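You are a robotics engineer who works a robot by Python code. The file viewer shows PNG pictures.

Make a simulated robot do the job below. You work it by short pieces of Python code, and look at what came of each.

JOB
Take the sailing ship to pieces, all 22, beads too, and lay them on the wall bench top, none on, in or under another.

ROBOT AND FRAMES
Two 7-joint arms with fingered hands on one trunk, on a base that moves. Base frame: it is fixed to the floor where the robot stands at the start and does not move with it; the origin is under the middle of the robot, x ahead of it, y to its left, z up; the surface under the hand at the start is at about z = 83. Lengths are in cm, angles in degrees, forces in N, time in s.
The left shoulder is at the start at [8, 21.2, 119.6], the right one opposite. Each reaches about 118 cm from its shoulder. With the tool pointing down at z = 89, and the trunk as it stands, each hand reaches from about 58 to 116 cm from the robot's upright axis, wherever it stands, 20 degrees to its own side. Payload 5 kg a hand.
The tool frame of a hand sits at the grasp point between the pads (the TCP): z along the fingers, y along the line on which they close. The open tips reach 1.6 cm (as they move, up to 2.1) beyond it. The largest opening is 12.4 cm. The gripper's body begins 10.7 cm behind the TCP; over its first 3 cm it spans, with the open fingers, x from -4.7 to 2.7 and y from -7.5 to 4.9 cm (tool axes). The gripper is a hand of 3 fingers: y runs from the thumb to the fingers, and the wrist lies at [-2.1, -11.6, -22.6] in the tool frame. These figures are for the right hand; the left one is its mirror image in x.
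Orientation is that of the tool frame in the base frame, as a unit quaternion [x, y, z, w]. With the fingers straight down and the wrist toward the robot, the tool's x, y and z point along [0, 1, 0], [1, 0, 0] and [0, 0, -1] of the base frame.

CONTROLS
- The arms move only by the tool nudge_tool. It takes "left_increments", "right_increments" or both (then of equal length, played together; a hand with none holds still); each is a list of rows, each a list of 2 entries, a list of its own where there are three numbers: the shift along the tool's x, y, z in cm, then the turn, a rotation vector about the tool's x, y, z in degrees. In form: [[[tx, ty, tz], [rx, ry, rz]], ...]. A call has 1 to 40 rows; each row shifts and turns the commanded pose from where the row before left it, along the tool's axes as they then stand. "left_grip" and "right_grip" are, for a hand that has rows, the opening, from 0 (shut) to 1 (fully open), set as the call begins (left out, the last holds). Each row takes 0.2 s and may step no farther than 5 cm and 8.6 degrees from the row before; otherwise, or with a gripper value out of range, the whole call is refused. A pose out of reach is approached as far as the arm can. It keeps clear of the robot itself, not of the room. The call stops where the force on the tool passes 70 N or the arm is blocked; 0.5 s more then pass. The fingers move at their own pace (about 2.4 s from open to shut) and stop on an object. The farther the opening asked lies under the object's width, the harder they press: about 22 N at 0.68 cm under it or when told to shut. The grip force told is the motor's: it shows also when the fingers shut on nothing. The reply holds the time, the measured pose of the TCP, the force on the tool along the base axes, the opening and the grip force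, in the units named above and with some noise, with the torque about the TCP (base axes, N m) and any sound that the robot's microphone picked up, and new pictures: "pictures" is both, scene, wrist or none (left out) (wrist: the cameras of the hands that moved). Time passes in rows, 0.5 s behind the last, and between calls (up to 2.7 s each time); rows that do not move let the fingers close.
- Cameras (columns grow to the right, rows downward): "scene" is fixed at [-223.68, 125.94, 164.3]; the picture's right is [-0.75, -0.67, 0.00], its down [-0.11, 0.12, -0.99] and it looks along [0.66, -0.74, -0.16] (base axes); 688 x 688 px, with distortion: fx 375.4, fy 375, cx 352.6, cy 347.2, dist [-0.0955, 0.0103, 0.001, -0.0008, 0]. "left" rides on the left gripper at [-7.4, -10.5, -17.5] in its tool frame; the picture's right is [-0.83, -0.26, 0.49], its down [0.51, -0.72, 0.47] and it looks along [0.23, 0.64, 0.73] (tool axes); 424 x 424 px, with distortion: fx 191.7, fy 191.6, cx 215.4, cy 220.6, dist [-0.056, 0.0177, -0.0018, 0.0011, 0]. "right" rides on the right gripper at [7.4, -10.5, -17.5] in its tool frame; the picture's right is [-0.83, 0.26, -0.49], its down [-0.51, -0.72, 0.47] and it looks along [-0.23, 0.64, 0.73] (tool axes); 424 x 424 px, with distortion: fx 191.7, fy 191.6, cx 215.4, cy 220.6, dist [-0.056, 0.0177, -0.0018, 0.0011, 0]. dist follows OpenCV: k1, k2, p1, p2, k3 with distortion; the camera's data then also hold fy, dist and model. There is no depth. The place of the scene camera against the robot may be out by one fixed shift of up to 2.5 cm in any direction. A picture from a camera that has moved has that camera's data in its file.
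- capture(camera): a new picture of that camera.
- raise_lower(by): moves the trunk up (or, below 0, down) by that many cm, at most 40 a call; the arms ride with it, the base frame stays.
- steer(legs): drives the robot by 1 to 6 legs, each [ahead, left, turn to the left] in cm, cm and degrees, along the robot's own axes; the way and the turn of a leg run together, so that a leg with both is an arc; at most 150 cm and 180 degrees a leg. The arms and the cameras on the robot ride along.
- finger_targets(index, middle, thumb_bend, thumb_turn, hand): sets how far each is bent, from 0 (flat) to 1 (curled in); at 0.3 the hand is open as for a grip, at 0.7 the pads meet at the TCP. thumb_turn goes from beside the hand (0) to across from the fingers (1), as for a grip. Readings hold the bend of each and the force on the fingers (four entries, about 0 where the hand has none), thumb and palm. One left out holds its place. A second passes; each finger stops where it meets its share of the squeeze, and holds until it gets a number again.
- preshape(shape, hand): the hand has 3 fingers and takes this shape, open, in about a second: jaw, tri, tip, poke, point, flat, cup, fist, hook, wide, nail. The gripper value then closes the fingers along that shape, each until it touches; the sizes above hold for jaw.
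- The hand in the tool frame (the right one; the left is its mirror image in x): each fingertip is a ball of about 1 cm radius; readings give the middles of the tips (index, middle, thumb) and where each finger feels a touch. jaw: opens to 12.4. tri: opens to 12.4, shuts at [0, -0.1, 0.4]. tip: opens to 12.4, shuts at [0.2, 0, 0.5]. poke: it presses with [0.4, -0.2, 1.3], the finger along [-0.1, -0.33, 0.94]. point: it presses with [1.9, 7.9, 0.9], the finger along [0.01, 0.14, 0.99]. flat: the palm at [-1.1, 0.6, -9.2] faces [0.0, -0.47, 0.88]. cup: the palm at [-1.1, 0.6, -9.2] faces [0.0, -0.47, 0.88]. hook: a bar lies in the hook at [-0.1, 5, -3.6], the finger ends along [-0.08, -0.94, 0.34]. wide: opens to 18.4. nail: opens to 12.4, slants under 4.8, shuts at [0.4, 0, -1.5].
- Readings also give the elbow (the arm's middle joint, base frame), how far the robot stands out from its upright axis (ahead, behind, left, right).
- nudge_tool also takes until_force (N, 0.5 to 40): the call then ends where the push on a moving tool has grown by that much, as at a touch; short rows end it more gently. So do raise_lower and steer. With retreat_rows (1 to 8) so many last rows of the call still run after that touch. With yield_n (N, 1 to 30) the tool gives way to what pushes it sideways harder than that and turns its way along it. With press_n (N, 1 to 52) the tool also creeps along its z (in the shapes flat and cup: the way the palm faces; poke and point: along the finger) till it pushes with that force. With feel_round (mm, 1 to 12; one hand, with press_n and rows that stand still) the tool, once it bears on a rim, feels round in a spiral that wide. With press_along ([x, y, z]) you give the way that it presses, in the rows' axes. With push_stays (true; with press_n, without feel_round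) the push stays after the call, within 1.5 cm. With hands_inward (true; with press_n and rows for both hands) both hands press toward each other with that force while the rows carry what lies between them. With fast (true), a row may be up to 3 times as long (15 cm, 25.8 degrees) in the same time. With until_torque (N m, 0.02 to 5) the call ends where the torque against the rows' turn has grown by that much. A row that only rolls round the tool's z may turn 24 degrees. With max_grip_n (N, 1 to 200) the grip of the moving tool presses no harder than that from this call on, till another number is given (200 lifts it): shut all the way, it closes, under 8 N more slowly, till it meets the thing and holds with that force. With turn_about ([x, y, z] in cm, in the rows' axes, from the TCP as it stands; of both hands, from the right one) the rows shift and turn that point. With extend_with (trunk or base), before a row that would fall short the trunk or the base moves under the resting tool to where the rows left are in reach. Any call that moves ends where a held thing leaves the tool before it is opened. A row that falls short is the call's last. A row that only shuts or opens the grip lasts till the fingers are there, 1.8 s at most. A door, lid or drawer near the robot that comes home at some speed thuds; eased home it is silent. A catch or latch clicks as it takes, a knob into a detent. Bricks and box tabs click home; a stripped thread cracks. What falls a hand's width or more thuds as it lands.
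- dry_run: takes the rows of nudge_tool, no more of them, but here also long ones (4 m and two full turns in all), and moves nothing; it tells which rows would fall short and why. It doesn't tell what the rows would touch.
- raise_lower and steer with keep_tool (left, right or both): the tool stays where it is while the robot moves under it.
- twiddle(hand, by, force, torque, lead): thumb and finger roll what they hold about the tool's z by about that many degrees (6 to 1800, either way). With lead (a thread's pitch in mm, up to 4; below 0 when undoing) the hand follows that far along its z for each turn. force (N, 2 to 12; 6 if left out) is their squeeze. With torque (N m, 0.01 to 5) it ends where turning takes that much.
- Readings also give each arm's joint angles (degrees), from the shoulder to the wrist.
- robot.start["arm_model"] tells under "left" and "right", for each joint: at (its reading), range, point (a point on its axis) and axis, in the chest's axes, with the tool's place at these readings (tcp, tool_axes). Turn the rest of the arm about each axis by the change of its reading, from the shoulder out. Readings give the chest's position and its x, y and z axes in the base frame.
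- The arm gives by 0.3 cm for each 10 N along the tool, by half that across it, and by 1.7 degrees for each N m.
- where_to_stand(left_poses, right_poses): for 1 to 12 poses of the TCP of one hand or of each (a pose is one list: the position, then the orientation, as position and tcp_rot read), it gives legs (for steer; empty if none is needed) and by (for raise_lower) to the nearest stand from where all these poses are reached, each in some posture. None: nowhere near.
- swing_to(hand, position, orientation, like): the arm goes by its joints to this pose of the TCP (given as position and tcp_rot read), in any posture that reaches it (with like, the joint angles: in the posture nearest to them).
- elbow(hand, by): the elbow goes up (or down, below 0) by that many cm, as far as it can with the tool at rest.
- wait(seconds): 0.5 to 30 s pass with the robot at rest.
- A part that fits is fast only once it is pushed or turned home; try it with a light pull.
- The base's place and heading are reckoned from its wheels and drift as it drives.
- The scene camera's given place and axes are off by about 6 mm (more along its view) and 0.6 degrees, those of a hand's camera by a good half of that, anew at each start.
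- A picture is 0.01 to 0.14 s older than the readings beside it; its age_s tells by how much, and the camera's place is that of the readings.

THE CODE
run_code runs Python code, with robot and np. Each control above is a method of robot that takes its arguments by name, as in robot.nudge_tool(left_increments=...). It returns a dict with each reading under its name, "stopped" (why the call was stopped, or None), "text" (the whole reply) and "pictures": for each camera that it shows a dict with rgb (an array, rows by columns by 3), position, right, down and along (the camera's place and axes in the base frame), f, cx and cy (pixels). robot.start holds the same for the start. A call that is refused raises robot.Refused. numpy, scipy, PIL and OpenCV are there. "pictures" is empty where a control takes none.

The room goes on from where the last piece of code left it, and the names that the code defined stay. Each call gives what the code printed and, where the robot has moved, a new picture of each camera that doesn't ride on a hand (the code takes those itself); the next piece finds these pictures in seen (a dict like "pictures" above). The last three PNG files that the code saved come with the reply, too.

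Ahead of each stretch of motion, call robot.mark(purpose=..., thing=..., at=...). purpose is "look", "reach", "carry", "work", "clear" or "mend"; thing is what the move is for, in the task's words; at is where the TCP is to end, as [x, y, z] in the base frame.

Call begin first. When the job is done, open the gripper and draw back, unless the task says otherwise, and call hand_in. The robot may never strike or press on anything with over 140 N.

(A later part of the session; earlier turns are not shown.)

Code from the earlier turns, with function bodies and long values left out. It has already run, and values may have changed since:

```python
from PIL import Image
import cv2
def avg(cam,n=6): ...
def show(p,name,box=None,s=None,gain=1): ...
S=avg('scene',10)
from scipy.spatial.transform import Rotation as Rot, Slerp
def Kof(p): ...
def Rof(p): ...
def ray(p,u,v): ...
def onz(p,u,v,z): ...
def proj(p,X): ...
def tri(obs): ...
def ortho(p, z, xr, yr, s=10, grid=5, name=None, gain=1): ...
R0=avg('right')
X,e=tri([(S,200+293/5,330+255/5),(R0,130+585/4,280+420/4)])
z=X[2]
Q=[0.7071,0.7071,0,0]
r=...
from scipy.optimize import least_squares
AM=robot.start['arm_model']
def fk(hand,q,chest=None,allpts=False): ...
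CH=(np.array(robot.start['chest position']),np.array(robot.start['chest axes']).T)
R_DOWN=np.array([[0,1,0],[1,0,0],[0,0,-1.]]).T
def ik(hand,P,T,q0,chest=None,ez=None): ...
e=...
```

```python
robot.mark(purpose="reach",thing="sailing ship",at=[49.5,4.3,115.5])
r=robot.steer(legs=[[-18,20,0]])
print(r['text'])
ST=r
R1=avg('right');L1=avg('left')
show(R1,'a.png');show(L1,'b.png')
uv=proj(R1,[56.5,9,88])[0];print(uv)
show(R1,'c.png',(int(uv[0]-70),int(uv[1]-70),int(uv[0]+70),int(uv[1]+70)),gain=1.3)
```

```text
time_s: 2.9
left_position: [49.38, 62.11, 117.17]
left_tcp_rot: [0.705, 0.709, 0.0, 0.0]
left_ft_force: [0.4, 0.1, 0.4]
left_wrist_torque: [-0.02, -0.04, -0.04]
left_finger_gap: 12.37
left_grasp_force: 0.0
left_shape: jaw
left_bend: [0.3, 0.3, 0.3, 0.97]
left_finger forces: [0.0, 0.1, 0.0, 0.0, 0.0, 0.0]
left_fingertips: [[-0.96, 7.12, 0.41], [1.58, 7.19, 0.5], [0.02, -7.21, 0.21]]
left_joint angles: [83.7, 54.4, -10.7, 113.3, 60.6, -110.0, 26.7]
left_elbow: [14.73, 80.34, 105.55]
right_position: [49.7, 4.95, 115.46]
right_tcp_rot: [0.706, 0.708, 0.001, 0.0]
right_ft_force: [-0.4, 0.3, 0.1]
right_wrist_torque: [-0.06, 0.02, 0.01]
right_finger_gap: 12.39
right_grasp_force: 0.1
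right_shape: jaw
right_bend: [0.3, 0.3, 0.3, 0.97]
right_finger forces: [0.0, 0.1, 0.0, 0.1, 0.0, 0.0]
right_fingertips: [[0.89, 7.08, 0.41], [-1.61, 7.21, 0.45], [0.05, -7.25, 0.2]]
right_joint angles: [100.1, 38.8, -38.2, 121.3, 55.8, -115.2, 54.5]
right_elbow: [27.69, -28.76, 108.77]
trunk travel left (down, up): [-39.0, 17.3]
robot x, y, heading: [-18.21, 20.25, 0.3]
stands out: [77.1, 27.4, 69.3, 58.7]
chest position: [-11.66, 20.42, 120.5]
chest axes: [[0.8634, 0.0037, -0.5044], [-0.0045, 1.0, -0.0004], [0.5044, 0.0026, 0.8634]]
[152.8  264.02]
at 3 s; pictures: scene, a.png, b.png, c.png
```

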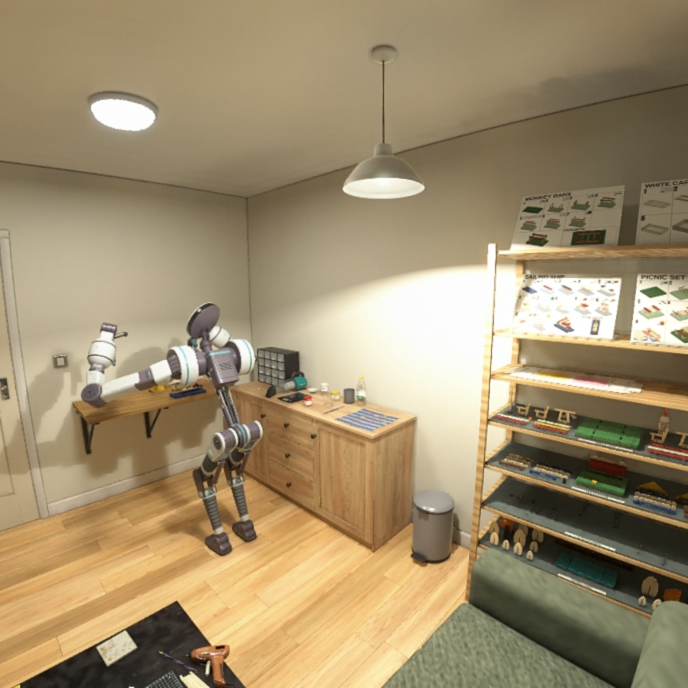

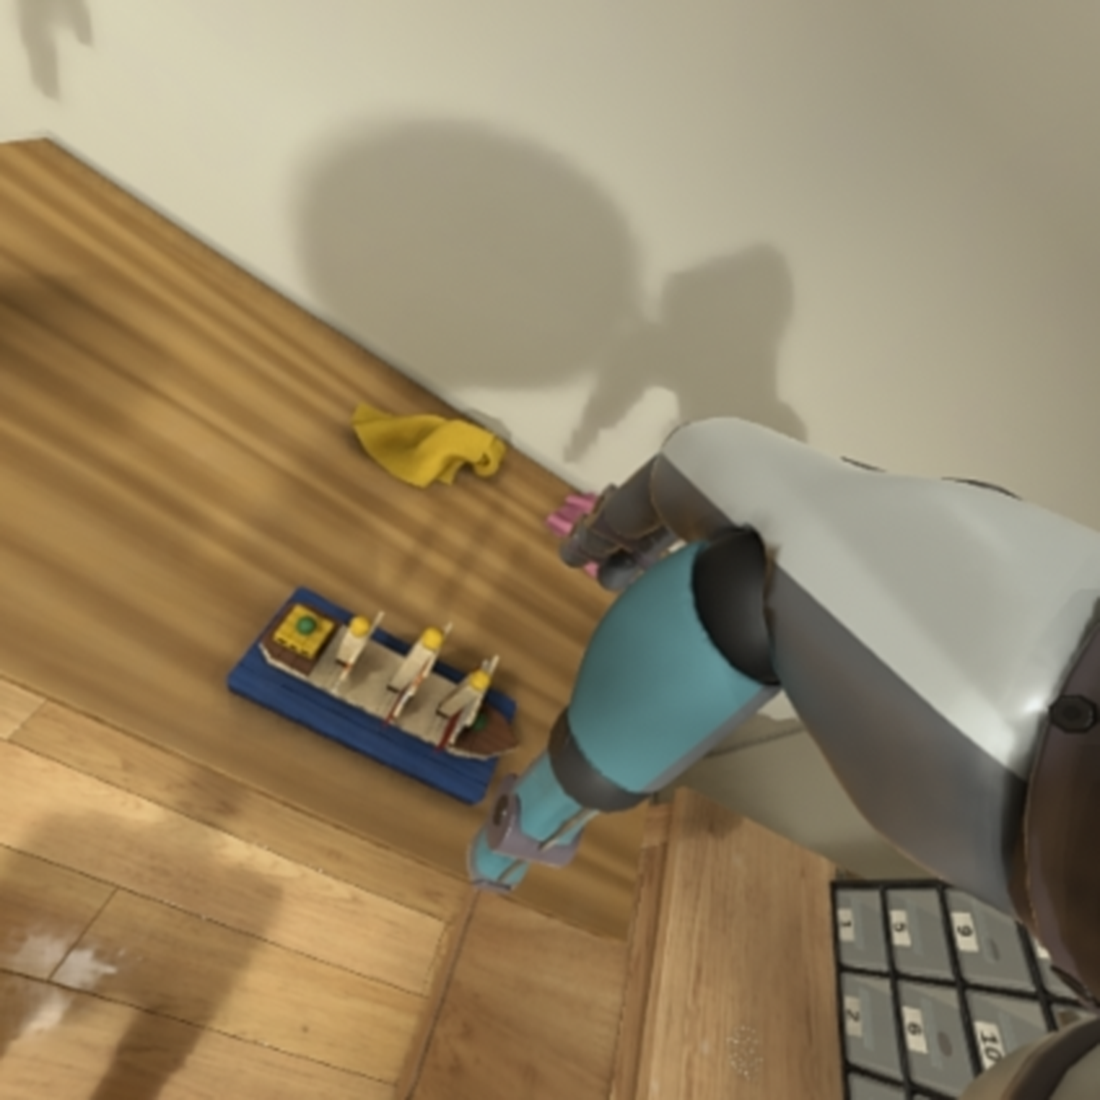

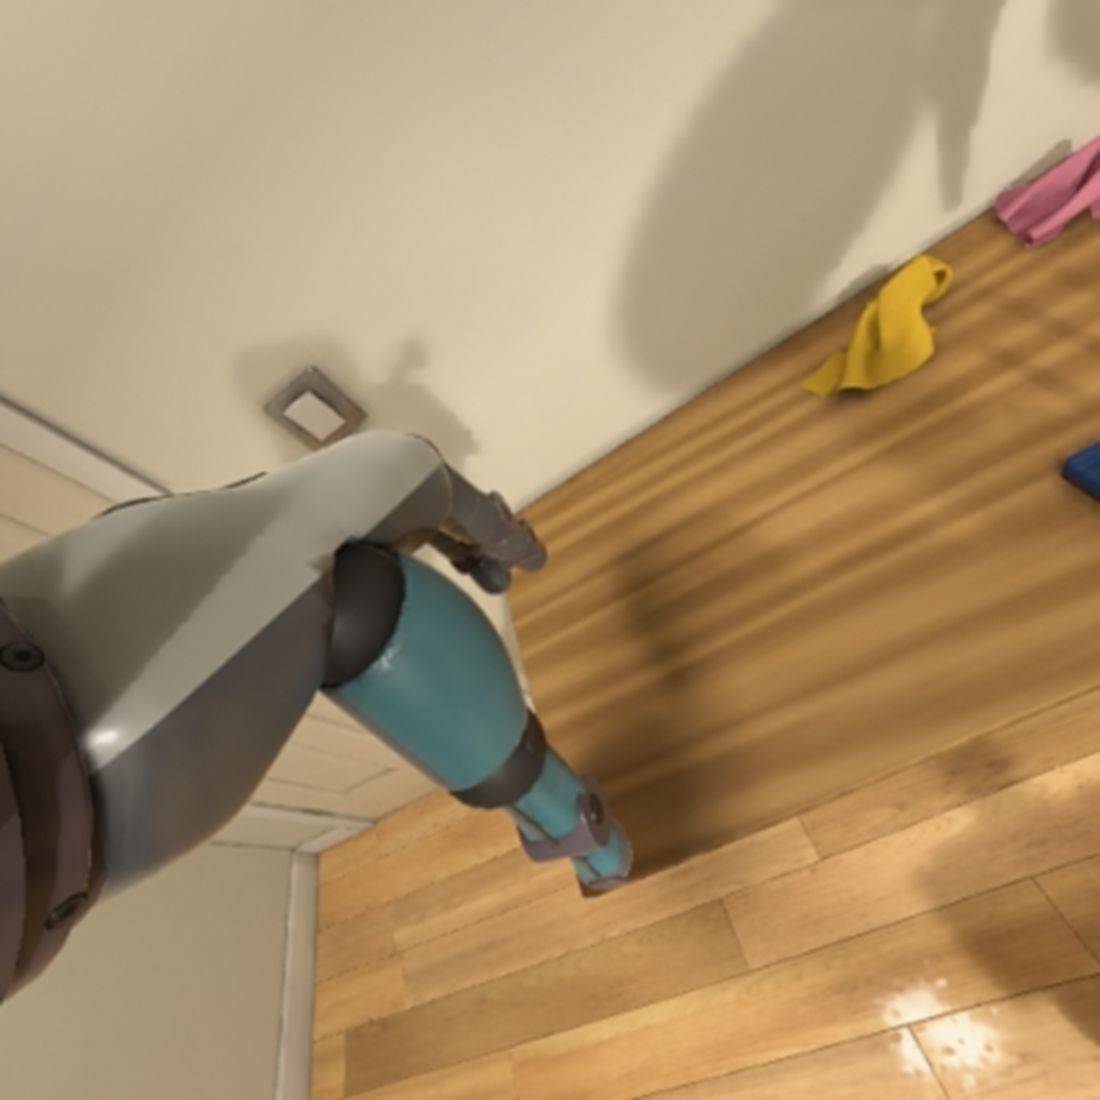

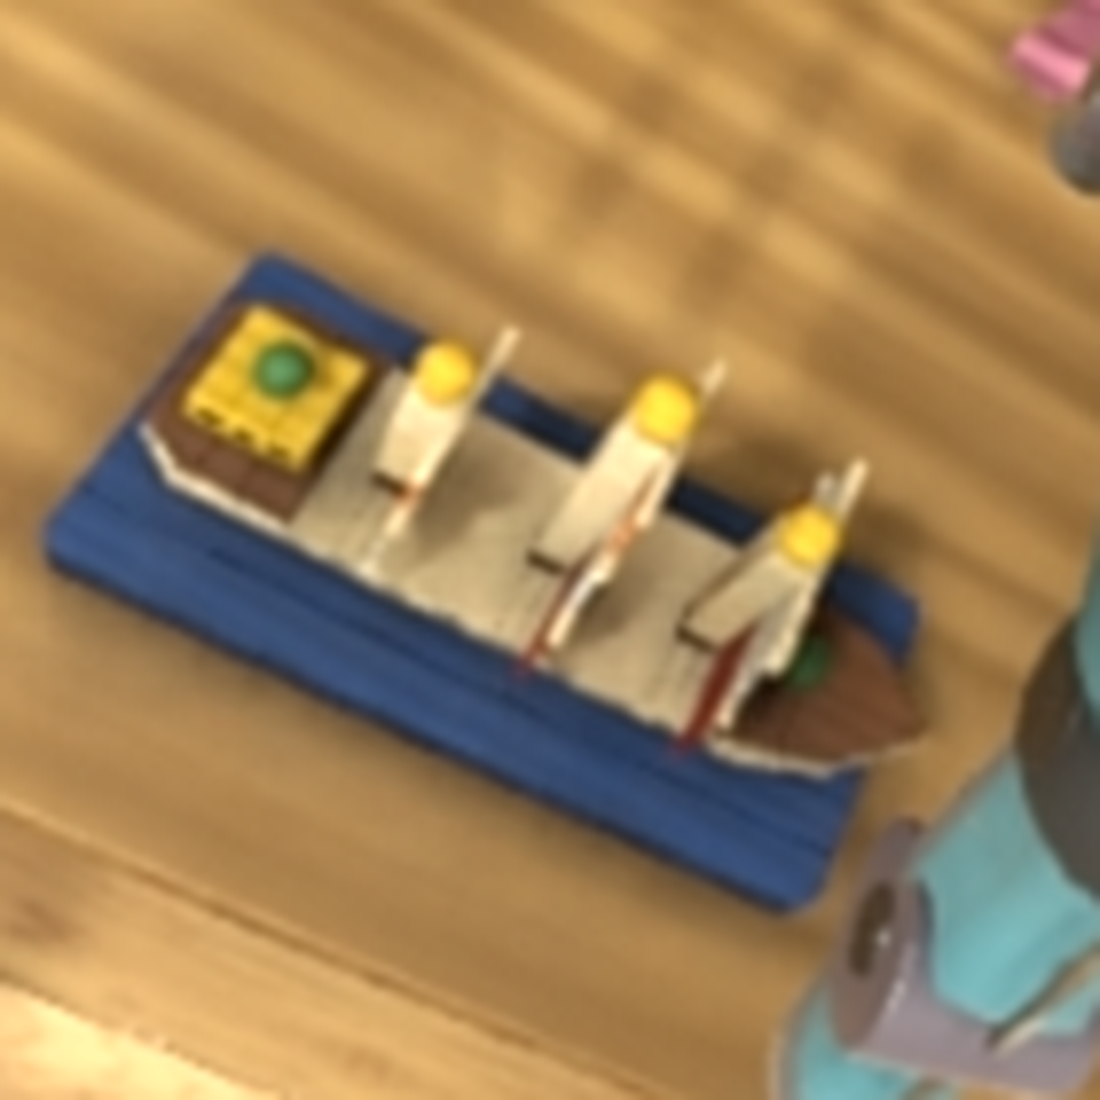

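```python
def c1(x,y): return (82+x/7.857-0.5,194+y/7.857-0.5)
def c0(x,y): return (0+x/8.46-0.5,250+y/8.46-0.5)
print('green fore',tri([(R0,*c0(297,610)),(R1,*c1(797,660))]))
print('bow tip',tri([(R0,*c0(570,700)),(R1,*c1(930,735))]))
print('base far right',tri([(R0,*c0(715,455)),(R1,*c1(920,605))]))
print('base near right',tri([(R0,*c0(320,1005)),(R1,*c1(800,910))]))
print('yellow fore',tri([(R0,*c0(-15,485)),(R1,*c1(810,535))]))
for n,uv in dict(g2=(283,368),y3=(445,372),y2=(663,408),y1=(810,535),m3=(385,482),m2=(545,560),m1=(695,638),g1=(797,660)).items():
    d=ray(R1,*c1(*uv));o=R1['position'];print(n,o+d*(56.5-o[0])/d[0])
ortho(R1,85,(42,70),(-10,28),28,name='a.png',gain=1.2);
```

```text
green fore (array([56.53,  1.03, 88.68]), [array([-0.1, -1.1]), array([0.2, 0.7])])
bow tip (array([56.66, -4.11, 87.96]), [array([-0.1, -0.5]), array([0.1, 0.3])])
base far right (array([62.01, -3.37, 84.7 ]), [array([-0.1, -0.7]), array([0.1, 0.5])])
base near right (array([50.96, -3.14, 84.61]), [array([-0.1, -1.1]), array([0.2, 0.6])])
yellow fore (array([56.69,  4.  , 96.51]), [array([-0.1, -0.8]), array([0.1, 0.5])])
g2 [56.5  18.26 90.67]
y3 [56.5  14.31 95.36]
y2 [56.5   9.32 99.38]
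y1 [56.5   4.19 97.08]
m3 [56.5  14.51 86.65]
m2 [56.5   9.25 86.99]
m1 [56.5  4.  86.9]
g1 [56.5   1.23 89.09]
at 3 s; pictures: a.png
```

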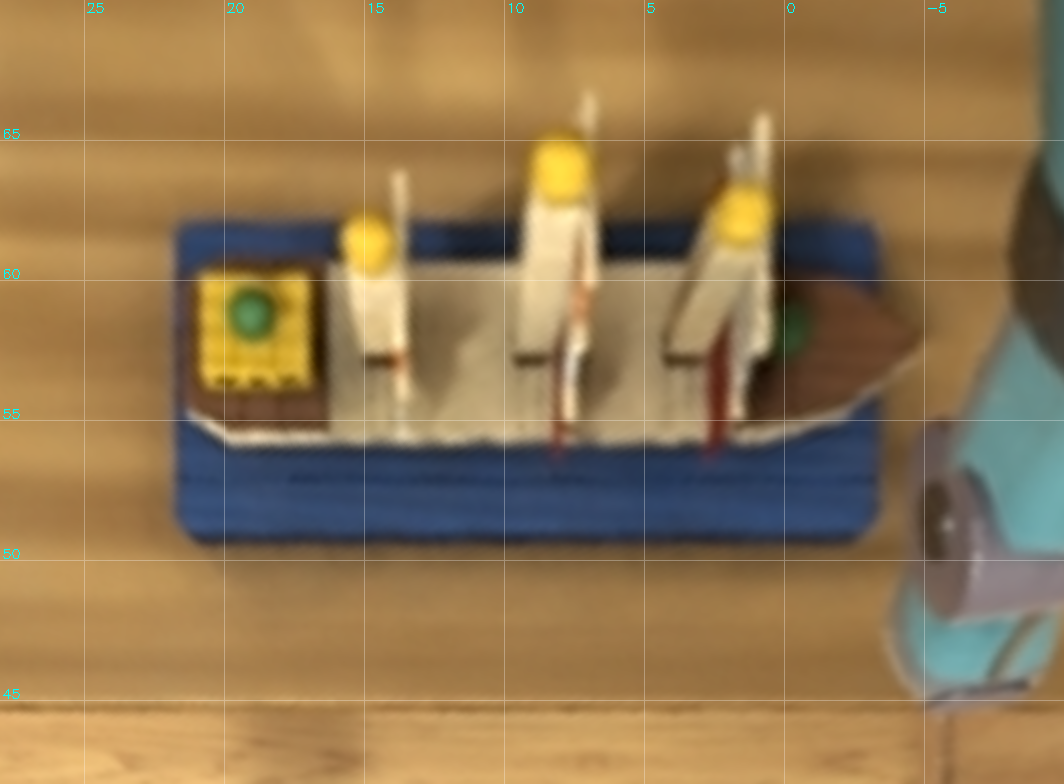

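```python
def ori(yaw=0,pitch=0,roll=0):
    return (Rot.from_euler('z',yaw,degrees=True)*Rot.from_euler('y',-pitch,degrees=True)*Rot.from_euler('x',roll,degrees=True)).as_matrix()@R_DOWN
def pose(h,r=None):
    r=r or ST
    return np.array(r[h+'_position'],float),Rot.from_quat(r[h+'_tcp_rot']).as_matrix()
CAM={}
for h,p in [('left',L1),('right',R1)]:
    P,T=pose(h); CAM[h]=(T.T@(p['position']-P),Rof(p)@T); print(CAM[h])
def simcam(h,P,T):
    p=dict(R1 if h=='right' else L1); o,M=CAM[h]
    p['position']=np.array(P)+T@o; A=M@T.T; p['right'],p['down'],p['along']=A
    return p
def boxlines(x0,x1,y0,y1,z0,z1):
    c=[[x,y,z] for x in (x0,x1) for y in (y0,y1) for z in (z0,z1)]
    return [(c[i],c[j]) for i in range(8) for j in range(i+1,8) if bin(i^j).count('1')==1]
SHIP=boxlines(51,62,-3.3,21.7,83,84.6)+boxlines(53.5,59.5,-3,21,84.6,87)+boxlines(55.9,57.1,3.4,4.6,87,97)+boxlines(55.9,57.1,8.7,9.9,87,99.5)+boxlines(55.9,57.1,13.8,15,87,95.5)
def draw(p,lines,s=2,col=(255,0,0),gain=1,im=None):
    if im is None: im=cv2.resize(np.clip(p['rgb']*gain,0,255).astype(np.uint8),None,fx=s,fy=s,interpolation=cv2.INTER_CUBIC)
    for a,b in lines:
        uv=proj(p,np.linspace(a,b,8))
        if (uv<-5e3).any(): continue
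        cv2.polylines(im,[np.round(((uv+0.5)*s-0.5)*16).astype(np.int32)],False,col,1,cv2.LINE_AA,4)
    return im
def upd(r):
    global ST,CH
    if 'left_position' in r:
        ST=r; CH=(np.array(r['chest position']),np.array(r['chest axes']).T)
    return r
upd(ST)
ims=[]
for h,P,o in [('left',[51,24,92],(0,30,0)),('left',[52,24,92],(-25,30,0)),('left',[52,21,86],(-45,30,0)),('right',[56,-6,100],(50,10,0)),('right',[58,-10,96],(30,20,0)),('right',[56.5,4,103],(60,0,0))]:
    p=simcam(h,P,ori(*o)); ims.append(draw(p,SHIP,s=1))
    q,e,el=ik(h,np.array(P),ori(*o),np.array(ST[h+'_joint angles']),None,108)
    print(h,P,o,p['position'],np.round(q),round(e,2),el)
Image.fromarray(np.vstack([np.hstack(ims[:3]),np.hstack(ims[3:])])).save('a.png')
```

```text
(array([ -7.38, -10.37, -17.54]), array([[-0.83, -0.26,  0.49],
       [ 0.51, -0.72,  0.47],
       [ 0.23,  0.64,  0.73]]))
(array([  7.3 , -10.58, -17.51]), array([[-0.83,  0.26, -0.49],
       [-0.51, -0.72,  0.47],
       [-0.23,  0.64,  0.73]]))
left [51, 24, 92] (0, 30, 0) [ 33.25  16.62 102.  ] [103.  41. -91. 131.   4. -90.  91.] 0.0 [ 26.54  70.29 107.6 ]
left [52, 24, 92] (-25, 30, 0) [ 32.79  24.81 102.  ] [ 98.  52. -85. 129.  10. -55.  74.] 0.0 [ 19.97  77.06 107.48]
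left [52, 21, 86] (-45, 30, 0) [34.23 28.33 96.  ] [ 98.  52. -90. 120.  15. -28.  61.] 0.0 [ 19.86  77.08 107.25]
right [56, -6, 100] (50, 10, 0) [ 41.75 -11.62 115.41] [ 86.  62. -45. 107.  90. -61. -14.] 0.0 [ 11.87 -41.89 107.8 ]
right [58, -10, 96] (30, 20, 0) [ 40.55 -11.64 108.84] [ 76.  69. -45. 113.  69. -41.  10.] 0.0 [  5.75 -44.61 107.91]
right [56.5, 4, 103] (60, 0, 0) [ 44.88  -1.51 120.51] [ 96.  48. -49. 103.  86. -78. -12.] 0.0 [ 22.4  -34.29 107.82]
at 3 s; pictures: a.png
```

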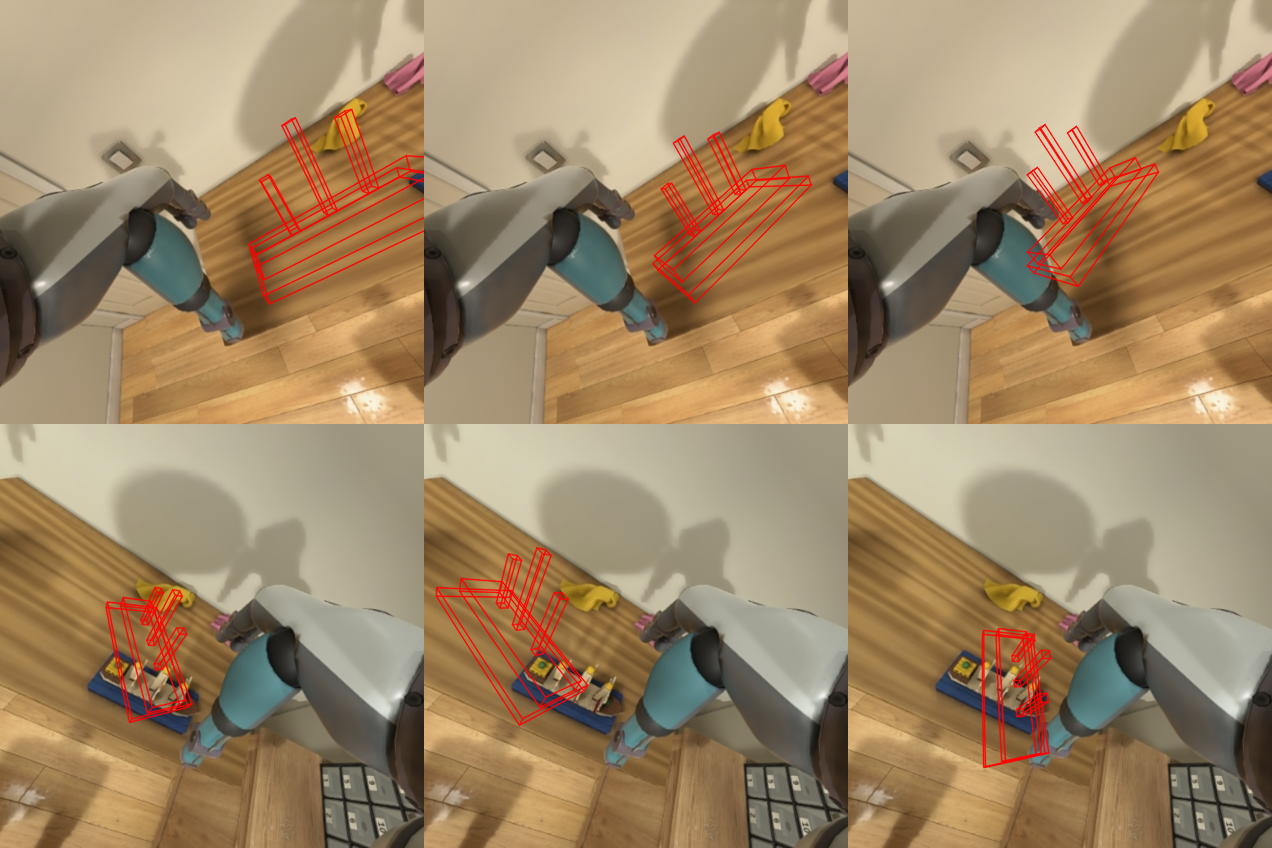

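```python
def dense(h,wps,blend=2.0,start=None):
    P0,T0=start or pose(h)
    Ps=[P0];Ts=[T0]
    for w in wps:
        Ps.append(np.array(w[0],float)); Ts.append(Ts[-1] if (len(w)<2 or w[1] is None) else w[1])
    Ps=np.array(Ps); Rs=Rot.from_matrix(np.array(Ts)); sl=Slerp(np.arange(len(Ps)),Rs)
    Ls=[max(np.linalg.norm(Ps[i+1]-Ps[i]),0.5*np.degrees((Rs[i].inv()*Rs[i+1]).magnitude()),1e-3) for i in range(len(Ps)-1)]
    lin=lambda u: np.array([np.interp(u,np.arange(len(Ps)),Ps[:,k]) for k in range(3)]).T
    us=[];pp=[];u0=0
    for i in range(1,len(Ps)-1):
        b=wps[i-1][2] if len(wps[i-1])>2 else blend
        a=min(b/Ls[i-1],0.5);c=min(b/Ls[i],0.5)
        u=np.linspace(u0,i-a,40);us+=list(u);pp+=list(lin(u))
        t=np.linspace(0,1,30)[:,None];A,B,C=lin(i-a),Ps[i],lin(i+c)
        pp+=list((1-t)**2*A+2*t*(1-t)*B+t*t*C);us+=list(np.linspace(i-a,i+c,30));u0=i+c
    u=np.linspace(u0,len(Ps)-1,40);us+=list(u);pp+=list(lin(u))
    us=np.clip(us,0,len(Ps)-1);pp=np.array(pp);rr=sl(us)
    ds=np.maximum(np.linalg.norm(np.diff(pp,axis=0),axis=1),0.5*np.degrees((rr[:-1].inv()*rr[1:]).magnitude()))+1e-7
    return np.r_[0,np.cumsum(ds)],pp,us,sl
def mkrows(D,n,ease=True):
    s,pp,us,sl=D
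    w=np.ones(n)
    if ease and n>=4: w[0]=0.5;w[-1]=0.35;w[-2]=0.75
    t=np.r_[0,np.cumsum(w)]/w.sum()*s[-1]
    P=np.array([np.interp(t,s,pp[:,k]) for k in range(3)]).T; R=sl(np.interp(t,s,us))
    return [[list(map(float,R[i].inv().apply(P[i+1]-P[i]))),list(map(float,np.degrees((R[i].inv()*R[i+1]).as_rotvec())))] for i in range(n)]
def nrows(D,v): 
    n=int(np.ceil(D[0][-1]/v-1e-6)); return max(1,n+2 if n>=2 else n)
def brief(r,hs=('left','right')):
    if r.get('stopped'): print('STOPPED:',r['stopped'])
    for h in hs:
        print(h,'pos',r[h+'_position'],'F',r[h+'_ft_force'],'M',r[h+'_wrist_torque'],'gap',r[h+'_finger_gap'],'gf',r[h+'_grasp_force'],'ff',r[h+'_finger forces'],'elb',r[h+'_elbow'])
    known=set(robot.start.keys())
    ex={k:v for k,v in r.items() if k not in known}
    if ex: print(ex)
def move(left=None,right=None,v=3.5,lg=None,rg=None,tail=0,dry=False,quiet=False,ease=True,**kw):
    Ds={h:dense(h,w) for h,w in (('left',left),('right',right)) if w is not None}
    n=max(nrows(D,v) for D in Ds.values())
    a={h+'_increments':mkrows(D,n,ease)+[[[0,0,0],[0,0,0]]]*tail for h,D in Ds.items()}
    if dry:
        r=robot.dry_run(**a);print(n,r['text']);return r
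    if lg is not None: a['left_grip']=float(lg)
    if rg is not None: a['right_grip']=float(rg)
    r=upd(robot.nudge_tool(**a,**kw))
    if not quiet: brief(r,list(Ds))
    return r
LW=[([55,27,92],ori(-5,30))]; RW=[([57,-7,102],ori(50,10))]
r=move(left=LW,right=RW,dry=True)
if 'every row is in reach' in r['text']:
    robot.mark(purpose="reach",thing="sailing ship: left hand to its base, right hand to the fore mast bead",at=[57,-7,102])
    move(left=LW,right=RW)
    R2=avg('right');L2=avg('left')
    show(L2,'a.png',(200,80,424,304),gain=1.2);show(R2,'b.png',(60,130,260,330),gain=1.2)
```

```text
15 every row is in reach
left fingertips at the last pose, as now bent (base frame): [[61.3, 25.5, 95.1], [61.6, 27.9, 95.1], [49.0, 27.4, 88.2]]
right fingertips at the last pose, as now bent (base frame): [[60.8, -1.1, 102.9], [62.8, -2.6, 102.8], [52.5, -12.5, 100.6]]
left pos [55.17, 26.8, 91.99] F [0.5, -0.1, 0.7] M [0.0, 0.0, 0.0] gap 12.4 gf 0.0 ff [0.0, 0.1, 0.0, 0.0, 0.0, 0.0] elb [14.38, 65.2, 85.99]
right pos [57.05, -7.09, 102.12] F [-0.7, -0.1, -0.9] M [-0.01, 0.02, 0.03] gap 12.39 gf 0.0 ff [0.0, 0.1, 0.1, 0.0, 0.1, 0.0] elb [13.65, -39.59, 103.7]
{"left joints allow a turn about the tool's z of": [280.0, -100.0], "right joints allow a turn about the tool's z of": [170.0, -160.0]}
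at 6 s; pictures: scene, a.png, b.png
```

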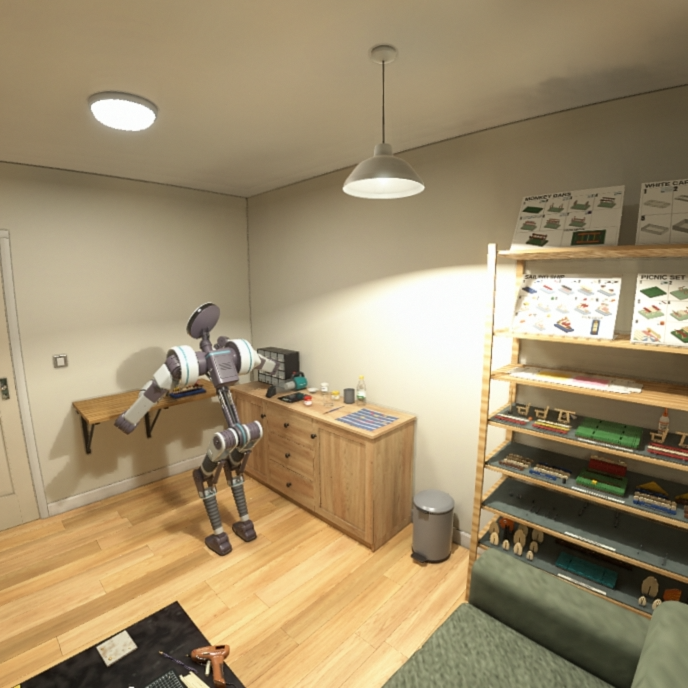

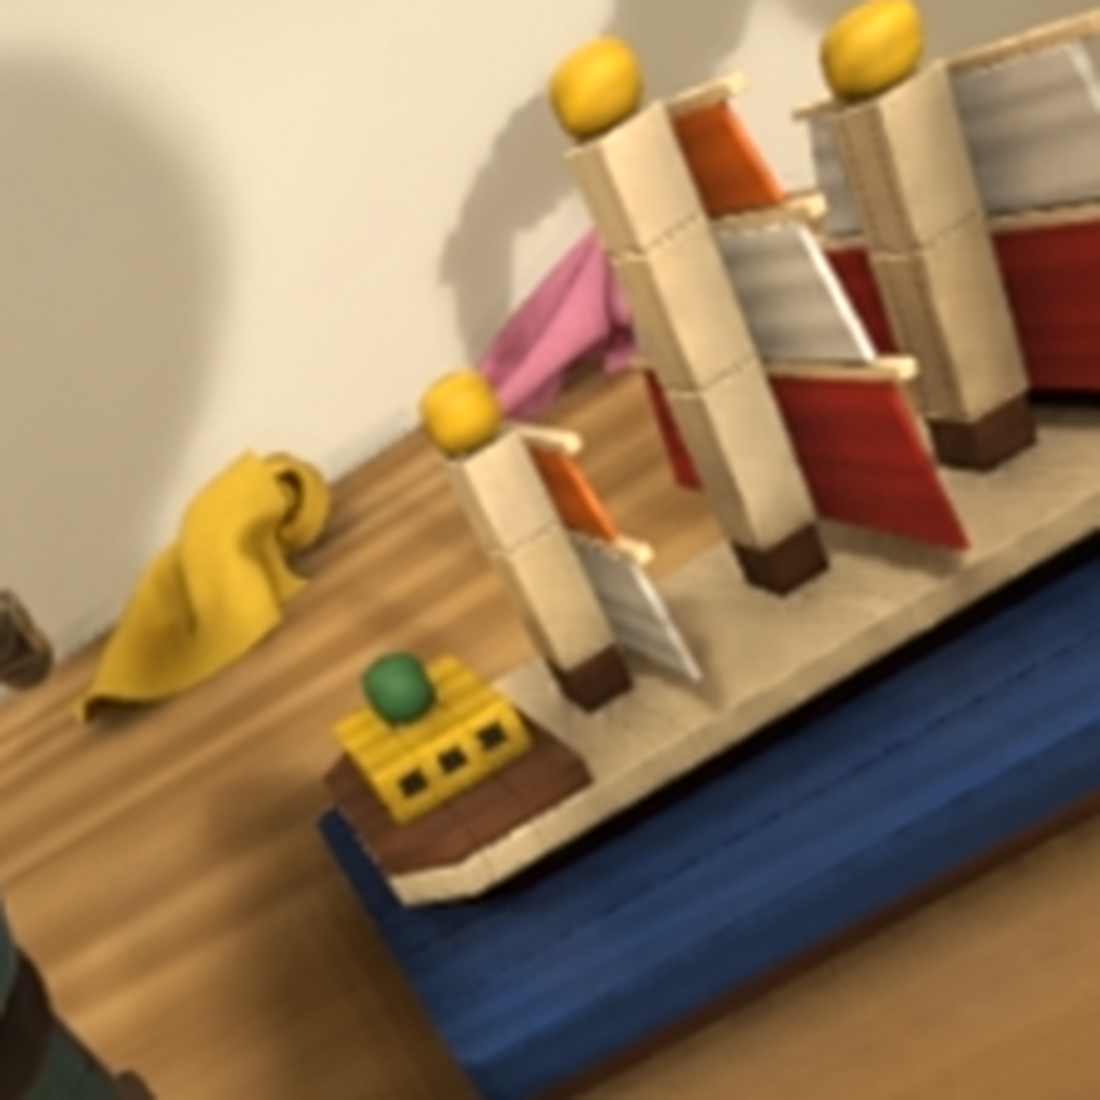

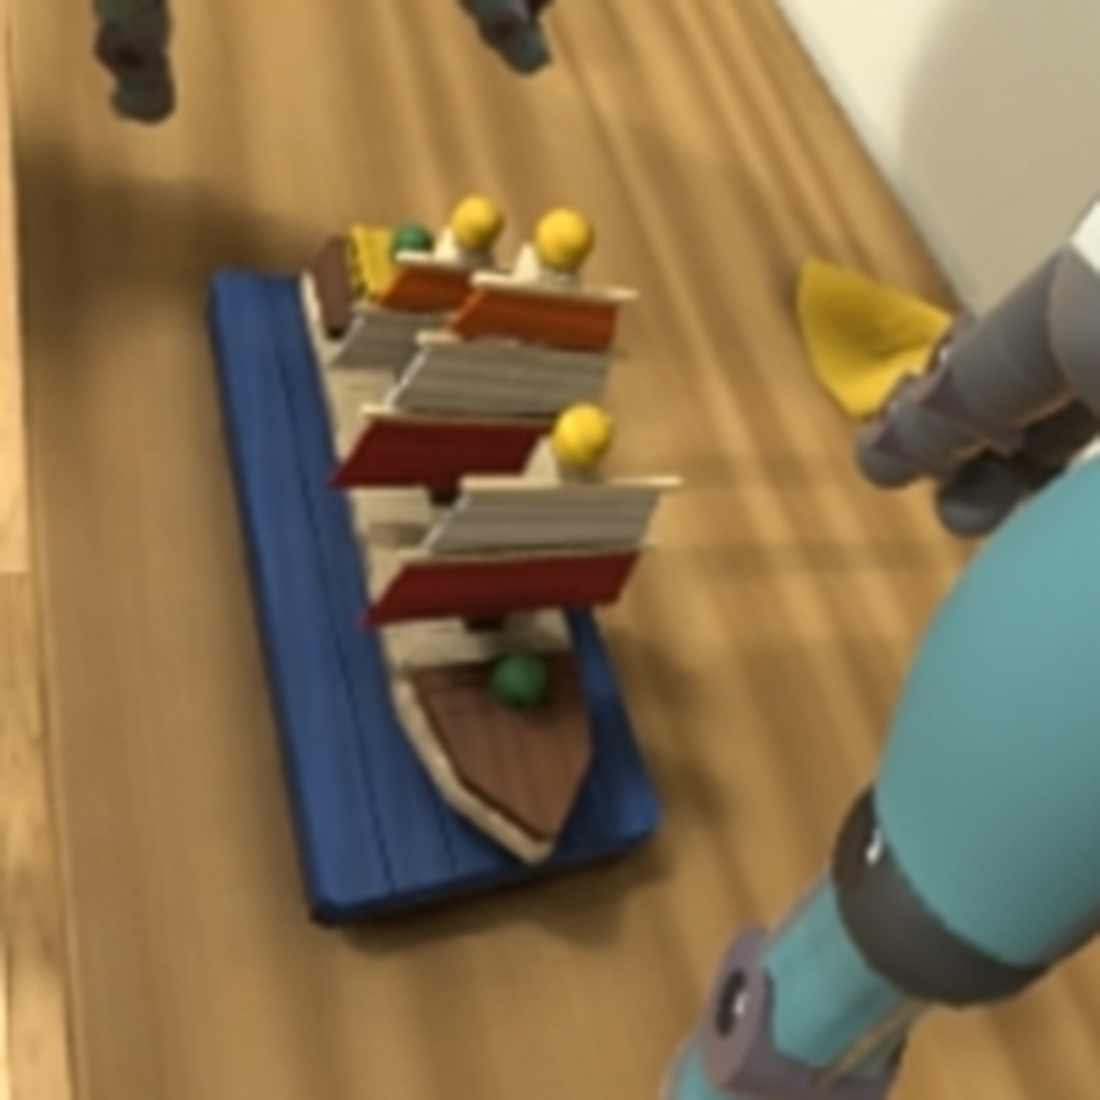

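```python
def avg(cam,n=6):
    ps=[robot.capture(camera=cam)['pictures'][cam] for i in range(n)]
    p=dict(ps[-1]); p['rgb']=np.mean([q['rgb'].astype(float) for q in ps],0)
    if cam!='scene':
        p['sd']=np.std([q['position'] for q in ps],0)
        p['position']=np.mean([q['position'] for q in ps],0)
        A=Rot.from_matrix([Rof(q) for q in ps]).mean().as_matrix(); p['right'],p['down'],p['along']=A
        p['hand']=cam
    return p
R2=avg('right',12);L2=avg('left',12)
print(R2['sd'],L2['sd'])
r=robot.capture(camera='left');print(r.keys());print(r['text'])
def zoom(p,box,name,s=None,gain=1.2,lines=None,pts=None,step=10,gamma=1):
    x0,y0,x1,y1=[int(b) for b in box]; s=s or int(1150/max(x1-x0,y1-y0))
    M=np.array([[s,0,-x0*s],[0,s,-y0*s]],float)
    a=np.clip(255*(p['rgb']*gain/255)**gamma,0,255).astype(np.uint8)
    im=cv2.warpAffine(a,M,((x1-x0)*s,(y1-y0)*s),flags=cv2.INTER_LANCZOS4)
    for x in range(-(-x0//step)*step,x1,step):
        cv2.line(im,((x-x0)*s,0),((x-x0)*s,6),(0,255,255),1);cv2.putText(im,str(x),((x-x0)*s+2,16),0,0.35,(0,255,255),1)
    for y in range(-(-y0//step)*step,y1,step):
        cv2.line(im,(0,(y-y0)*s),(6,(y-y0)*s),(0,255,255),1);cv2.putText(im,str(y),(8,(y-y0)*s+4),0,0.35,(0,255,255),1)
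    for a,b in (lines or []):
        uv=proj(p,np.linspace(a,b,8))
        if (uv<-5e3).any(): continue
        cv2.polylines(im,[np.round((uv-[x0,y0])*s*16).astype(np.int32)],False,(0,255,0),1,cv2.LINE_AA,4)
    if pts is not None:
        for uv in proj(p,pts):
            c=np.round((uv-[x0,y0])*s).astype(int); cv2.drawMarker(im,(int(c[0]),int(c[1])),(255,0,255),cv2.MARKER_CROSS,12,1)
    if name: Image.fromarray(im).save(name)
    return im
zoom(L2,(255,70,424,310),'a.png',s=5);zoom(R2,(90,155,200,305),'b.png',s=8);zoom(R1,(80,215,210,315),'c.png',s=9);
```

```text
[0. 0. 0.] [0. 0. 0.]
dict_keys(['stopped', 'text', 'taken', 'pictures'])
taken
at 6 s; pictures: a.png, b.png, c.png
```

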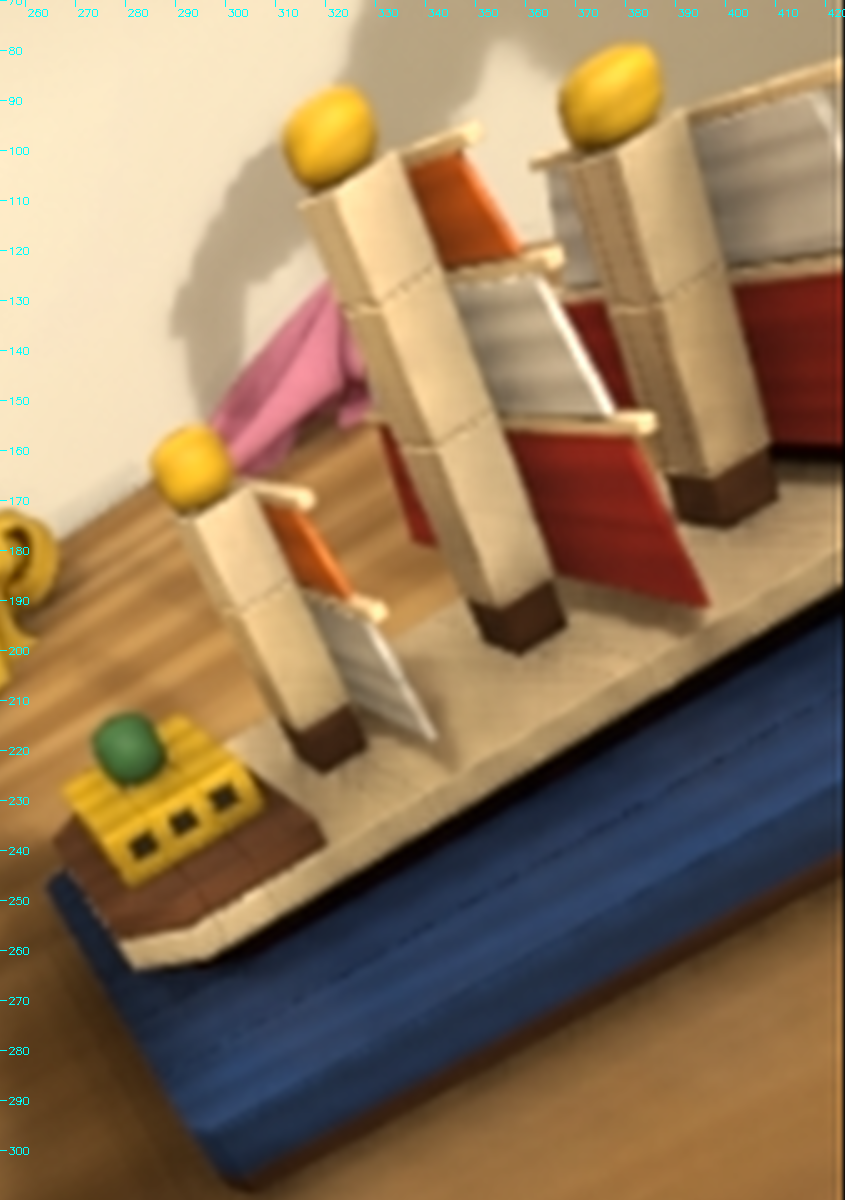

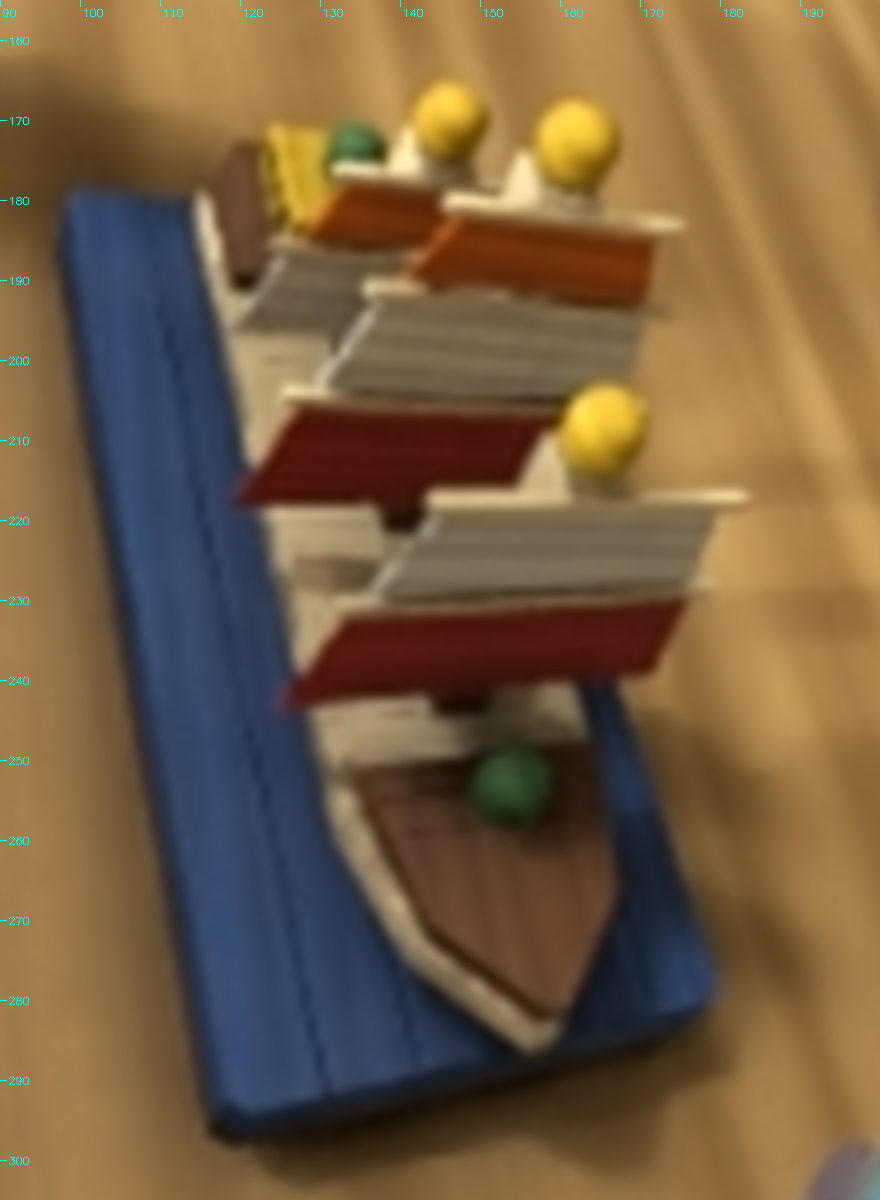

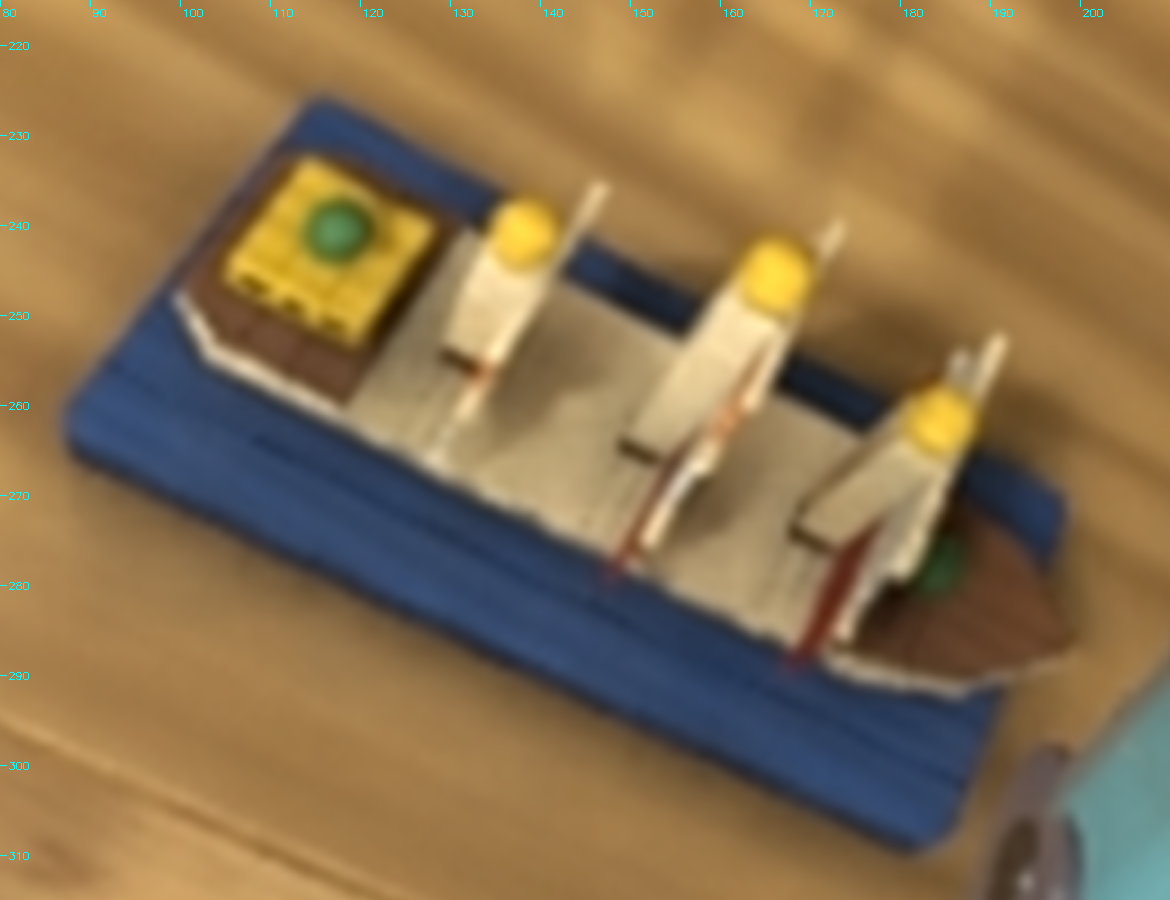

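```python
l2=lambda x,y:(L2,255+x/5,70+y/5); r2=lambda x,y:(R2,90+x/8,155+y/8); r1=lambda x,y:(R1,80+x/9,215+y/9)
OBS=dict(y1=[l2(611,96),r2(604,430),r1(942,420)],y2=[l2(330,137),r2(577,141),r1(776,274)],y3=[l2(192,467),r2(450,120),r1(524,232)],
 g2=[l2(129,749),r2(355,152),r1(339,230)],g1=[r2(512,785),r1(930,560)],
 red2corner=[l2(711,606),r2(232,503),r1(608,580)], white3corner=[l2(437,744),r2(233,328),r1(428,468)],
 yard2top=[l2(480,130),r2(443,203)],yard2mid=[l2(560,255),r2(365,288)],yard2low=[l2(653,420),r2(285,391)],yard3top=[l2(312,497),r2(333,168)],
 yard2far=[r2(685,223),r1(840,225)],yard1far=[r2(748,495),r1(1000,337),l2(531,165)],bow=[r2(545,1035),r1(1075,640)],
 cabin=[l2(104,822),r2(270,128),r1(226,268)], aftdeck=[l2(326,843),r2(240,290),r1(347,407)],sterncorner=[l2(120,938),r2(203,195),r1(183,297)])
PT={}
for k,o in OBS.items():
    X,e=tri(o);PT[k]=X;print(k,X,e)
def onx(o,x):
    p,u,v=o;d=ray(p,u,v);c=p['position'];return c+d*(x-c[0])/d[0]
print('near face corners')
for n,uv in dict(m2top=(337,203),m2topR=(398,153),m2j1=(380,308),m2j1R=(440,265),m2j2=(437,453),m2j2R=(497,412),m2j3=(503,622),m2j3R=(553,580),m2b=(518,656),m2bR=(568,622),m1top=(617,158),m1topR=(683,110),m1j=(662,308),m1j2=(706,484),m1b=(727,528),m3top=(195,520),m3topR=(250,483),m3j=(243,613),m3j2=(305,738),m3b=(325,775)).items():
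    print(n,onx(l2(*uv),55.8))
```

```text
y1 [56.27  4.25 97.23] [array([3. , 0.6]), array([ 2. , -1.4]), array([-0.5,  0.5])]
y2 [56.2   9.31 99.66] [array([1.2, 0.6]), array([ 1.5, -0.9]), array([-0.6,  0.7])]
y3 [56.14 14.21 95.78] [array([1.2, 1.3]), array([ 1.5, -1.2]), array([-0.2,  0.9])]
g2 [56.11 18.07 91.14] [array([1.2, 1.2]), array([ 1.4, -1. ]), array([-0.2,  0.8])]
g1 [56.49  1.13 88.76] [array([ 1.4, -0.3]), array([-0.6,  0.9])]
red2corner [52.16  8.47 89.37] [array([3.9, 1.6]), array([ 2.6, -1.5]), array([-0.3,  0.9])]
white3corner [52.8  13.46 89.41] [array([3.1, 1.8]), array([ 1.3, -1.3]), array([0.2, 0.2])]
yard2top [53.67  8.49 98.53] [array([3.6, 1.2]), array([ 1.2, -1.6])]
yard2mid [52.93  8.46 96.21] [array([4.3, 1.2]), array([ 1.4, -1.6])]
yard2low [52.2   8.41 93.14] [array([4.6, 1.2]), array([ 1.6, -1.4])]
yard3top [53.61 13.32 94.75] [array([3.2, 1.4]), array([ 1.1, -1.4])]
yard2far [58.67  8.46 98.52] [array([ 0.8, -0.1]), array([-0.4,  0.5])]
yard1far [59.53  3.49 96.2 ] [array([ 1.3, -1.2]), array([-0.2,  0.1]), array([2.4, 0.6])]
bow [56.51 -3.92 87.52] [array([ 3.2, -0.9]), array([-1.1,  1.9])]
cabin [54.4  19.5  90.64] [array([2.6, 3.4]), array([ 1.3, -2.3]), array([1.1, 0.6])]
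aftdeck [53.61 15.9  88.14] [array([2.4, 1.7]), array([ 1.2, -1.2]), array([0.2, 0.2])]
sterncorner [54.03 20.35 87.81] [array([5.5, 5.2]), array([ 3.9, -3.6]), array([0.4, 1.6])]
near face corners
m2top [55.8   9.95 98.76]
m2topR [55.8   8.64 98.88]
m2j1 [55.8   9.96 96.64]
m2j1R [55.8   8.66 96.69]
m2j2 [55.8   9.99 93.47]
m2j2R [55.8   8.64 93.51]
m2j3 [55.8  10.01 89.3 ]
m2j3R [55.8   8.75 89.53]
m2b [55.8   9.98 88.36]
m2bR [55.8   8.76 88.43]
m1top [55.8   5.09 96.51]
m1topR [55.8   3.78 96.57]
m1j [55.8   5.09 93.47]
m1j2 [55.8   5.23 89.55]
m1b [55.8   5.08 88.35]
m3top [55.8  14.78 95.1 ]
m3topR [55.8  13.51 95.12]
m3j [55.8  14.77 92.8 ]
m3j2 [55.8  14.78 89.43]
m3b [55.8  14.75 88.34]
at 6 s; pictures: none, as the robot has not moved
```

```python
def sph(p,c,r,n=24):
    d=np.array(c)-p['position'];D=np.linalg.norm(d);d/=D
    a=np.cross(d,[0.1,0.2,1]);a/=np.linalg.norm(a);b=np.cross(d,a)
    cc=np.array(c)-d*r*r/D; rr=r*np.sqrt(1-r*r/D/D)
    P=[cc+rr*(a*np.cos(t)+b*np.sin(t)) for t in np.linspace(0,2*np.pi,n+1)]
    return list(zip(P[:-1],P[1:]))
def tips(h,r=None):
    r=r or ST;P,T=pose(h,r);return P+np.array(r[h+'_fingertips'])@T.T
ST2=ST
ims=[]
for h,p,bx in [('right',R2,[(200,190,260,250),(165,300,225,360)]),('left',L2,[(165,185,225,245),(205,300,265,360)])]:
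    t=tips(h);print(proj(p,t))
    ims.append(np.hstack([zoom(p,b,None,s=9,gain=1.6,gamma=0.8,lines=sum([sph(p,c,1.0) for c in t],[]),pts=t) for b in bx]))
Image.fromarray(np.vstack(ims)).save('a.png')
```

```text
[[226.35 212.84]
 [241.15 221.68]
 [198.51 328.73]]
[[206.85 213.38]
 [191.68 222.83]
 [234.45 330.16]]
at 6 s; pictures: a.png
```

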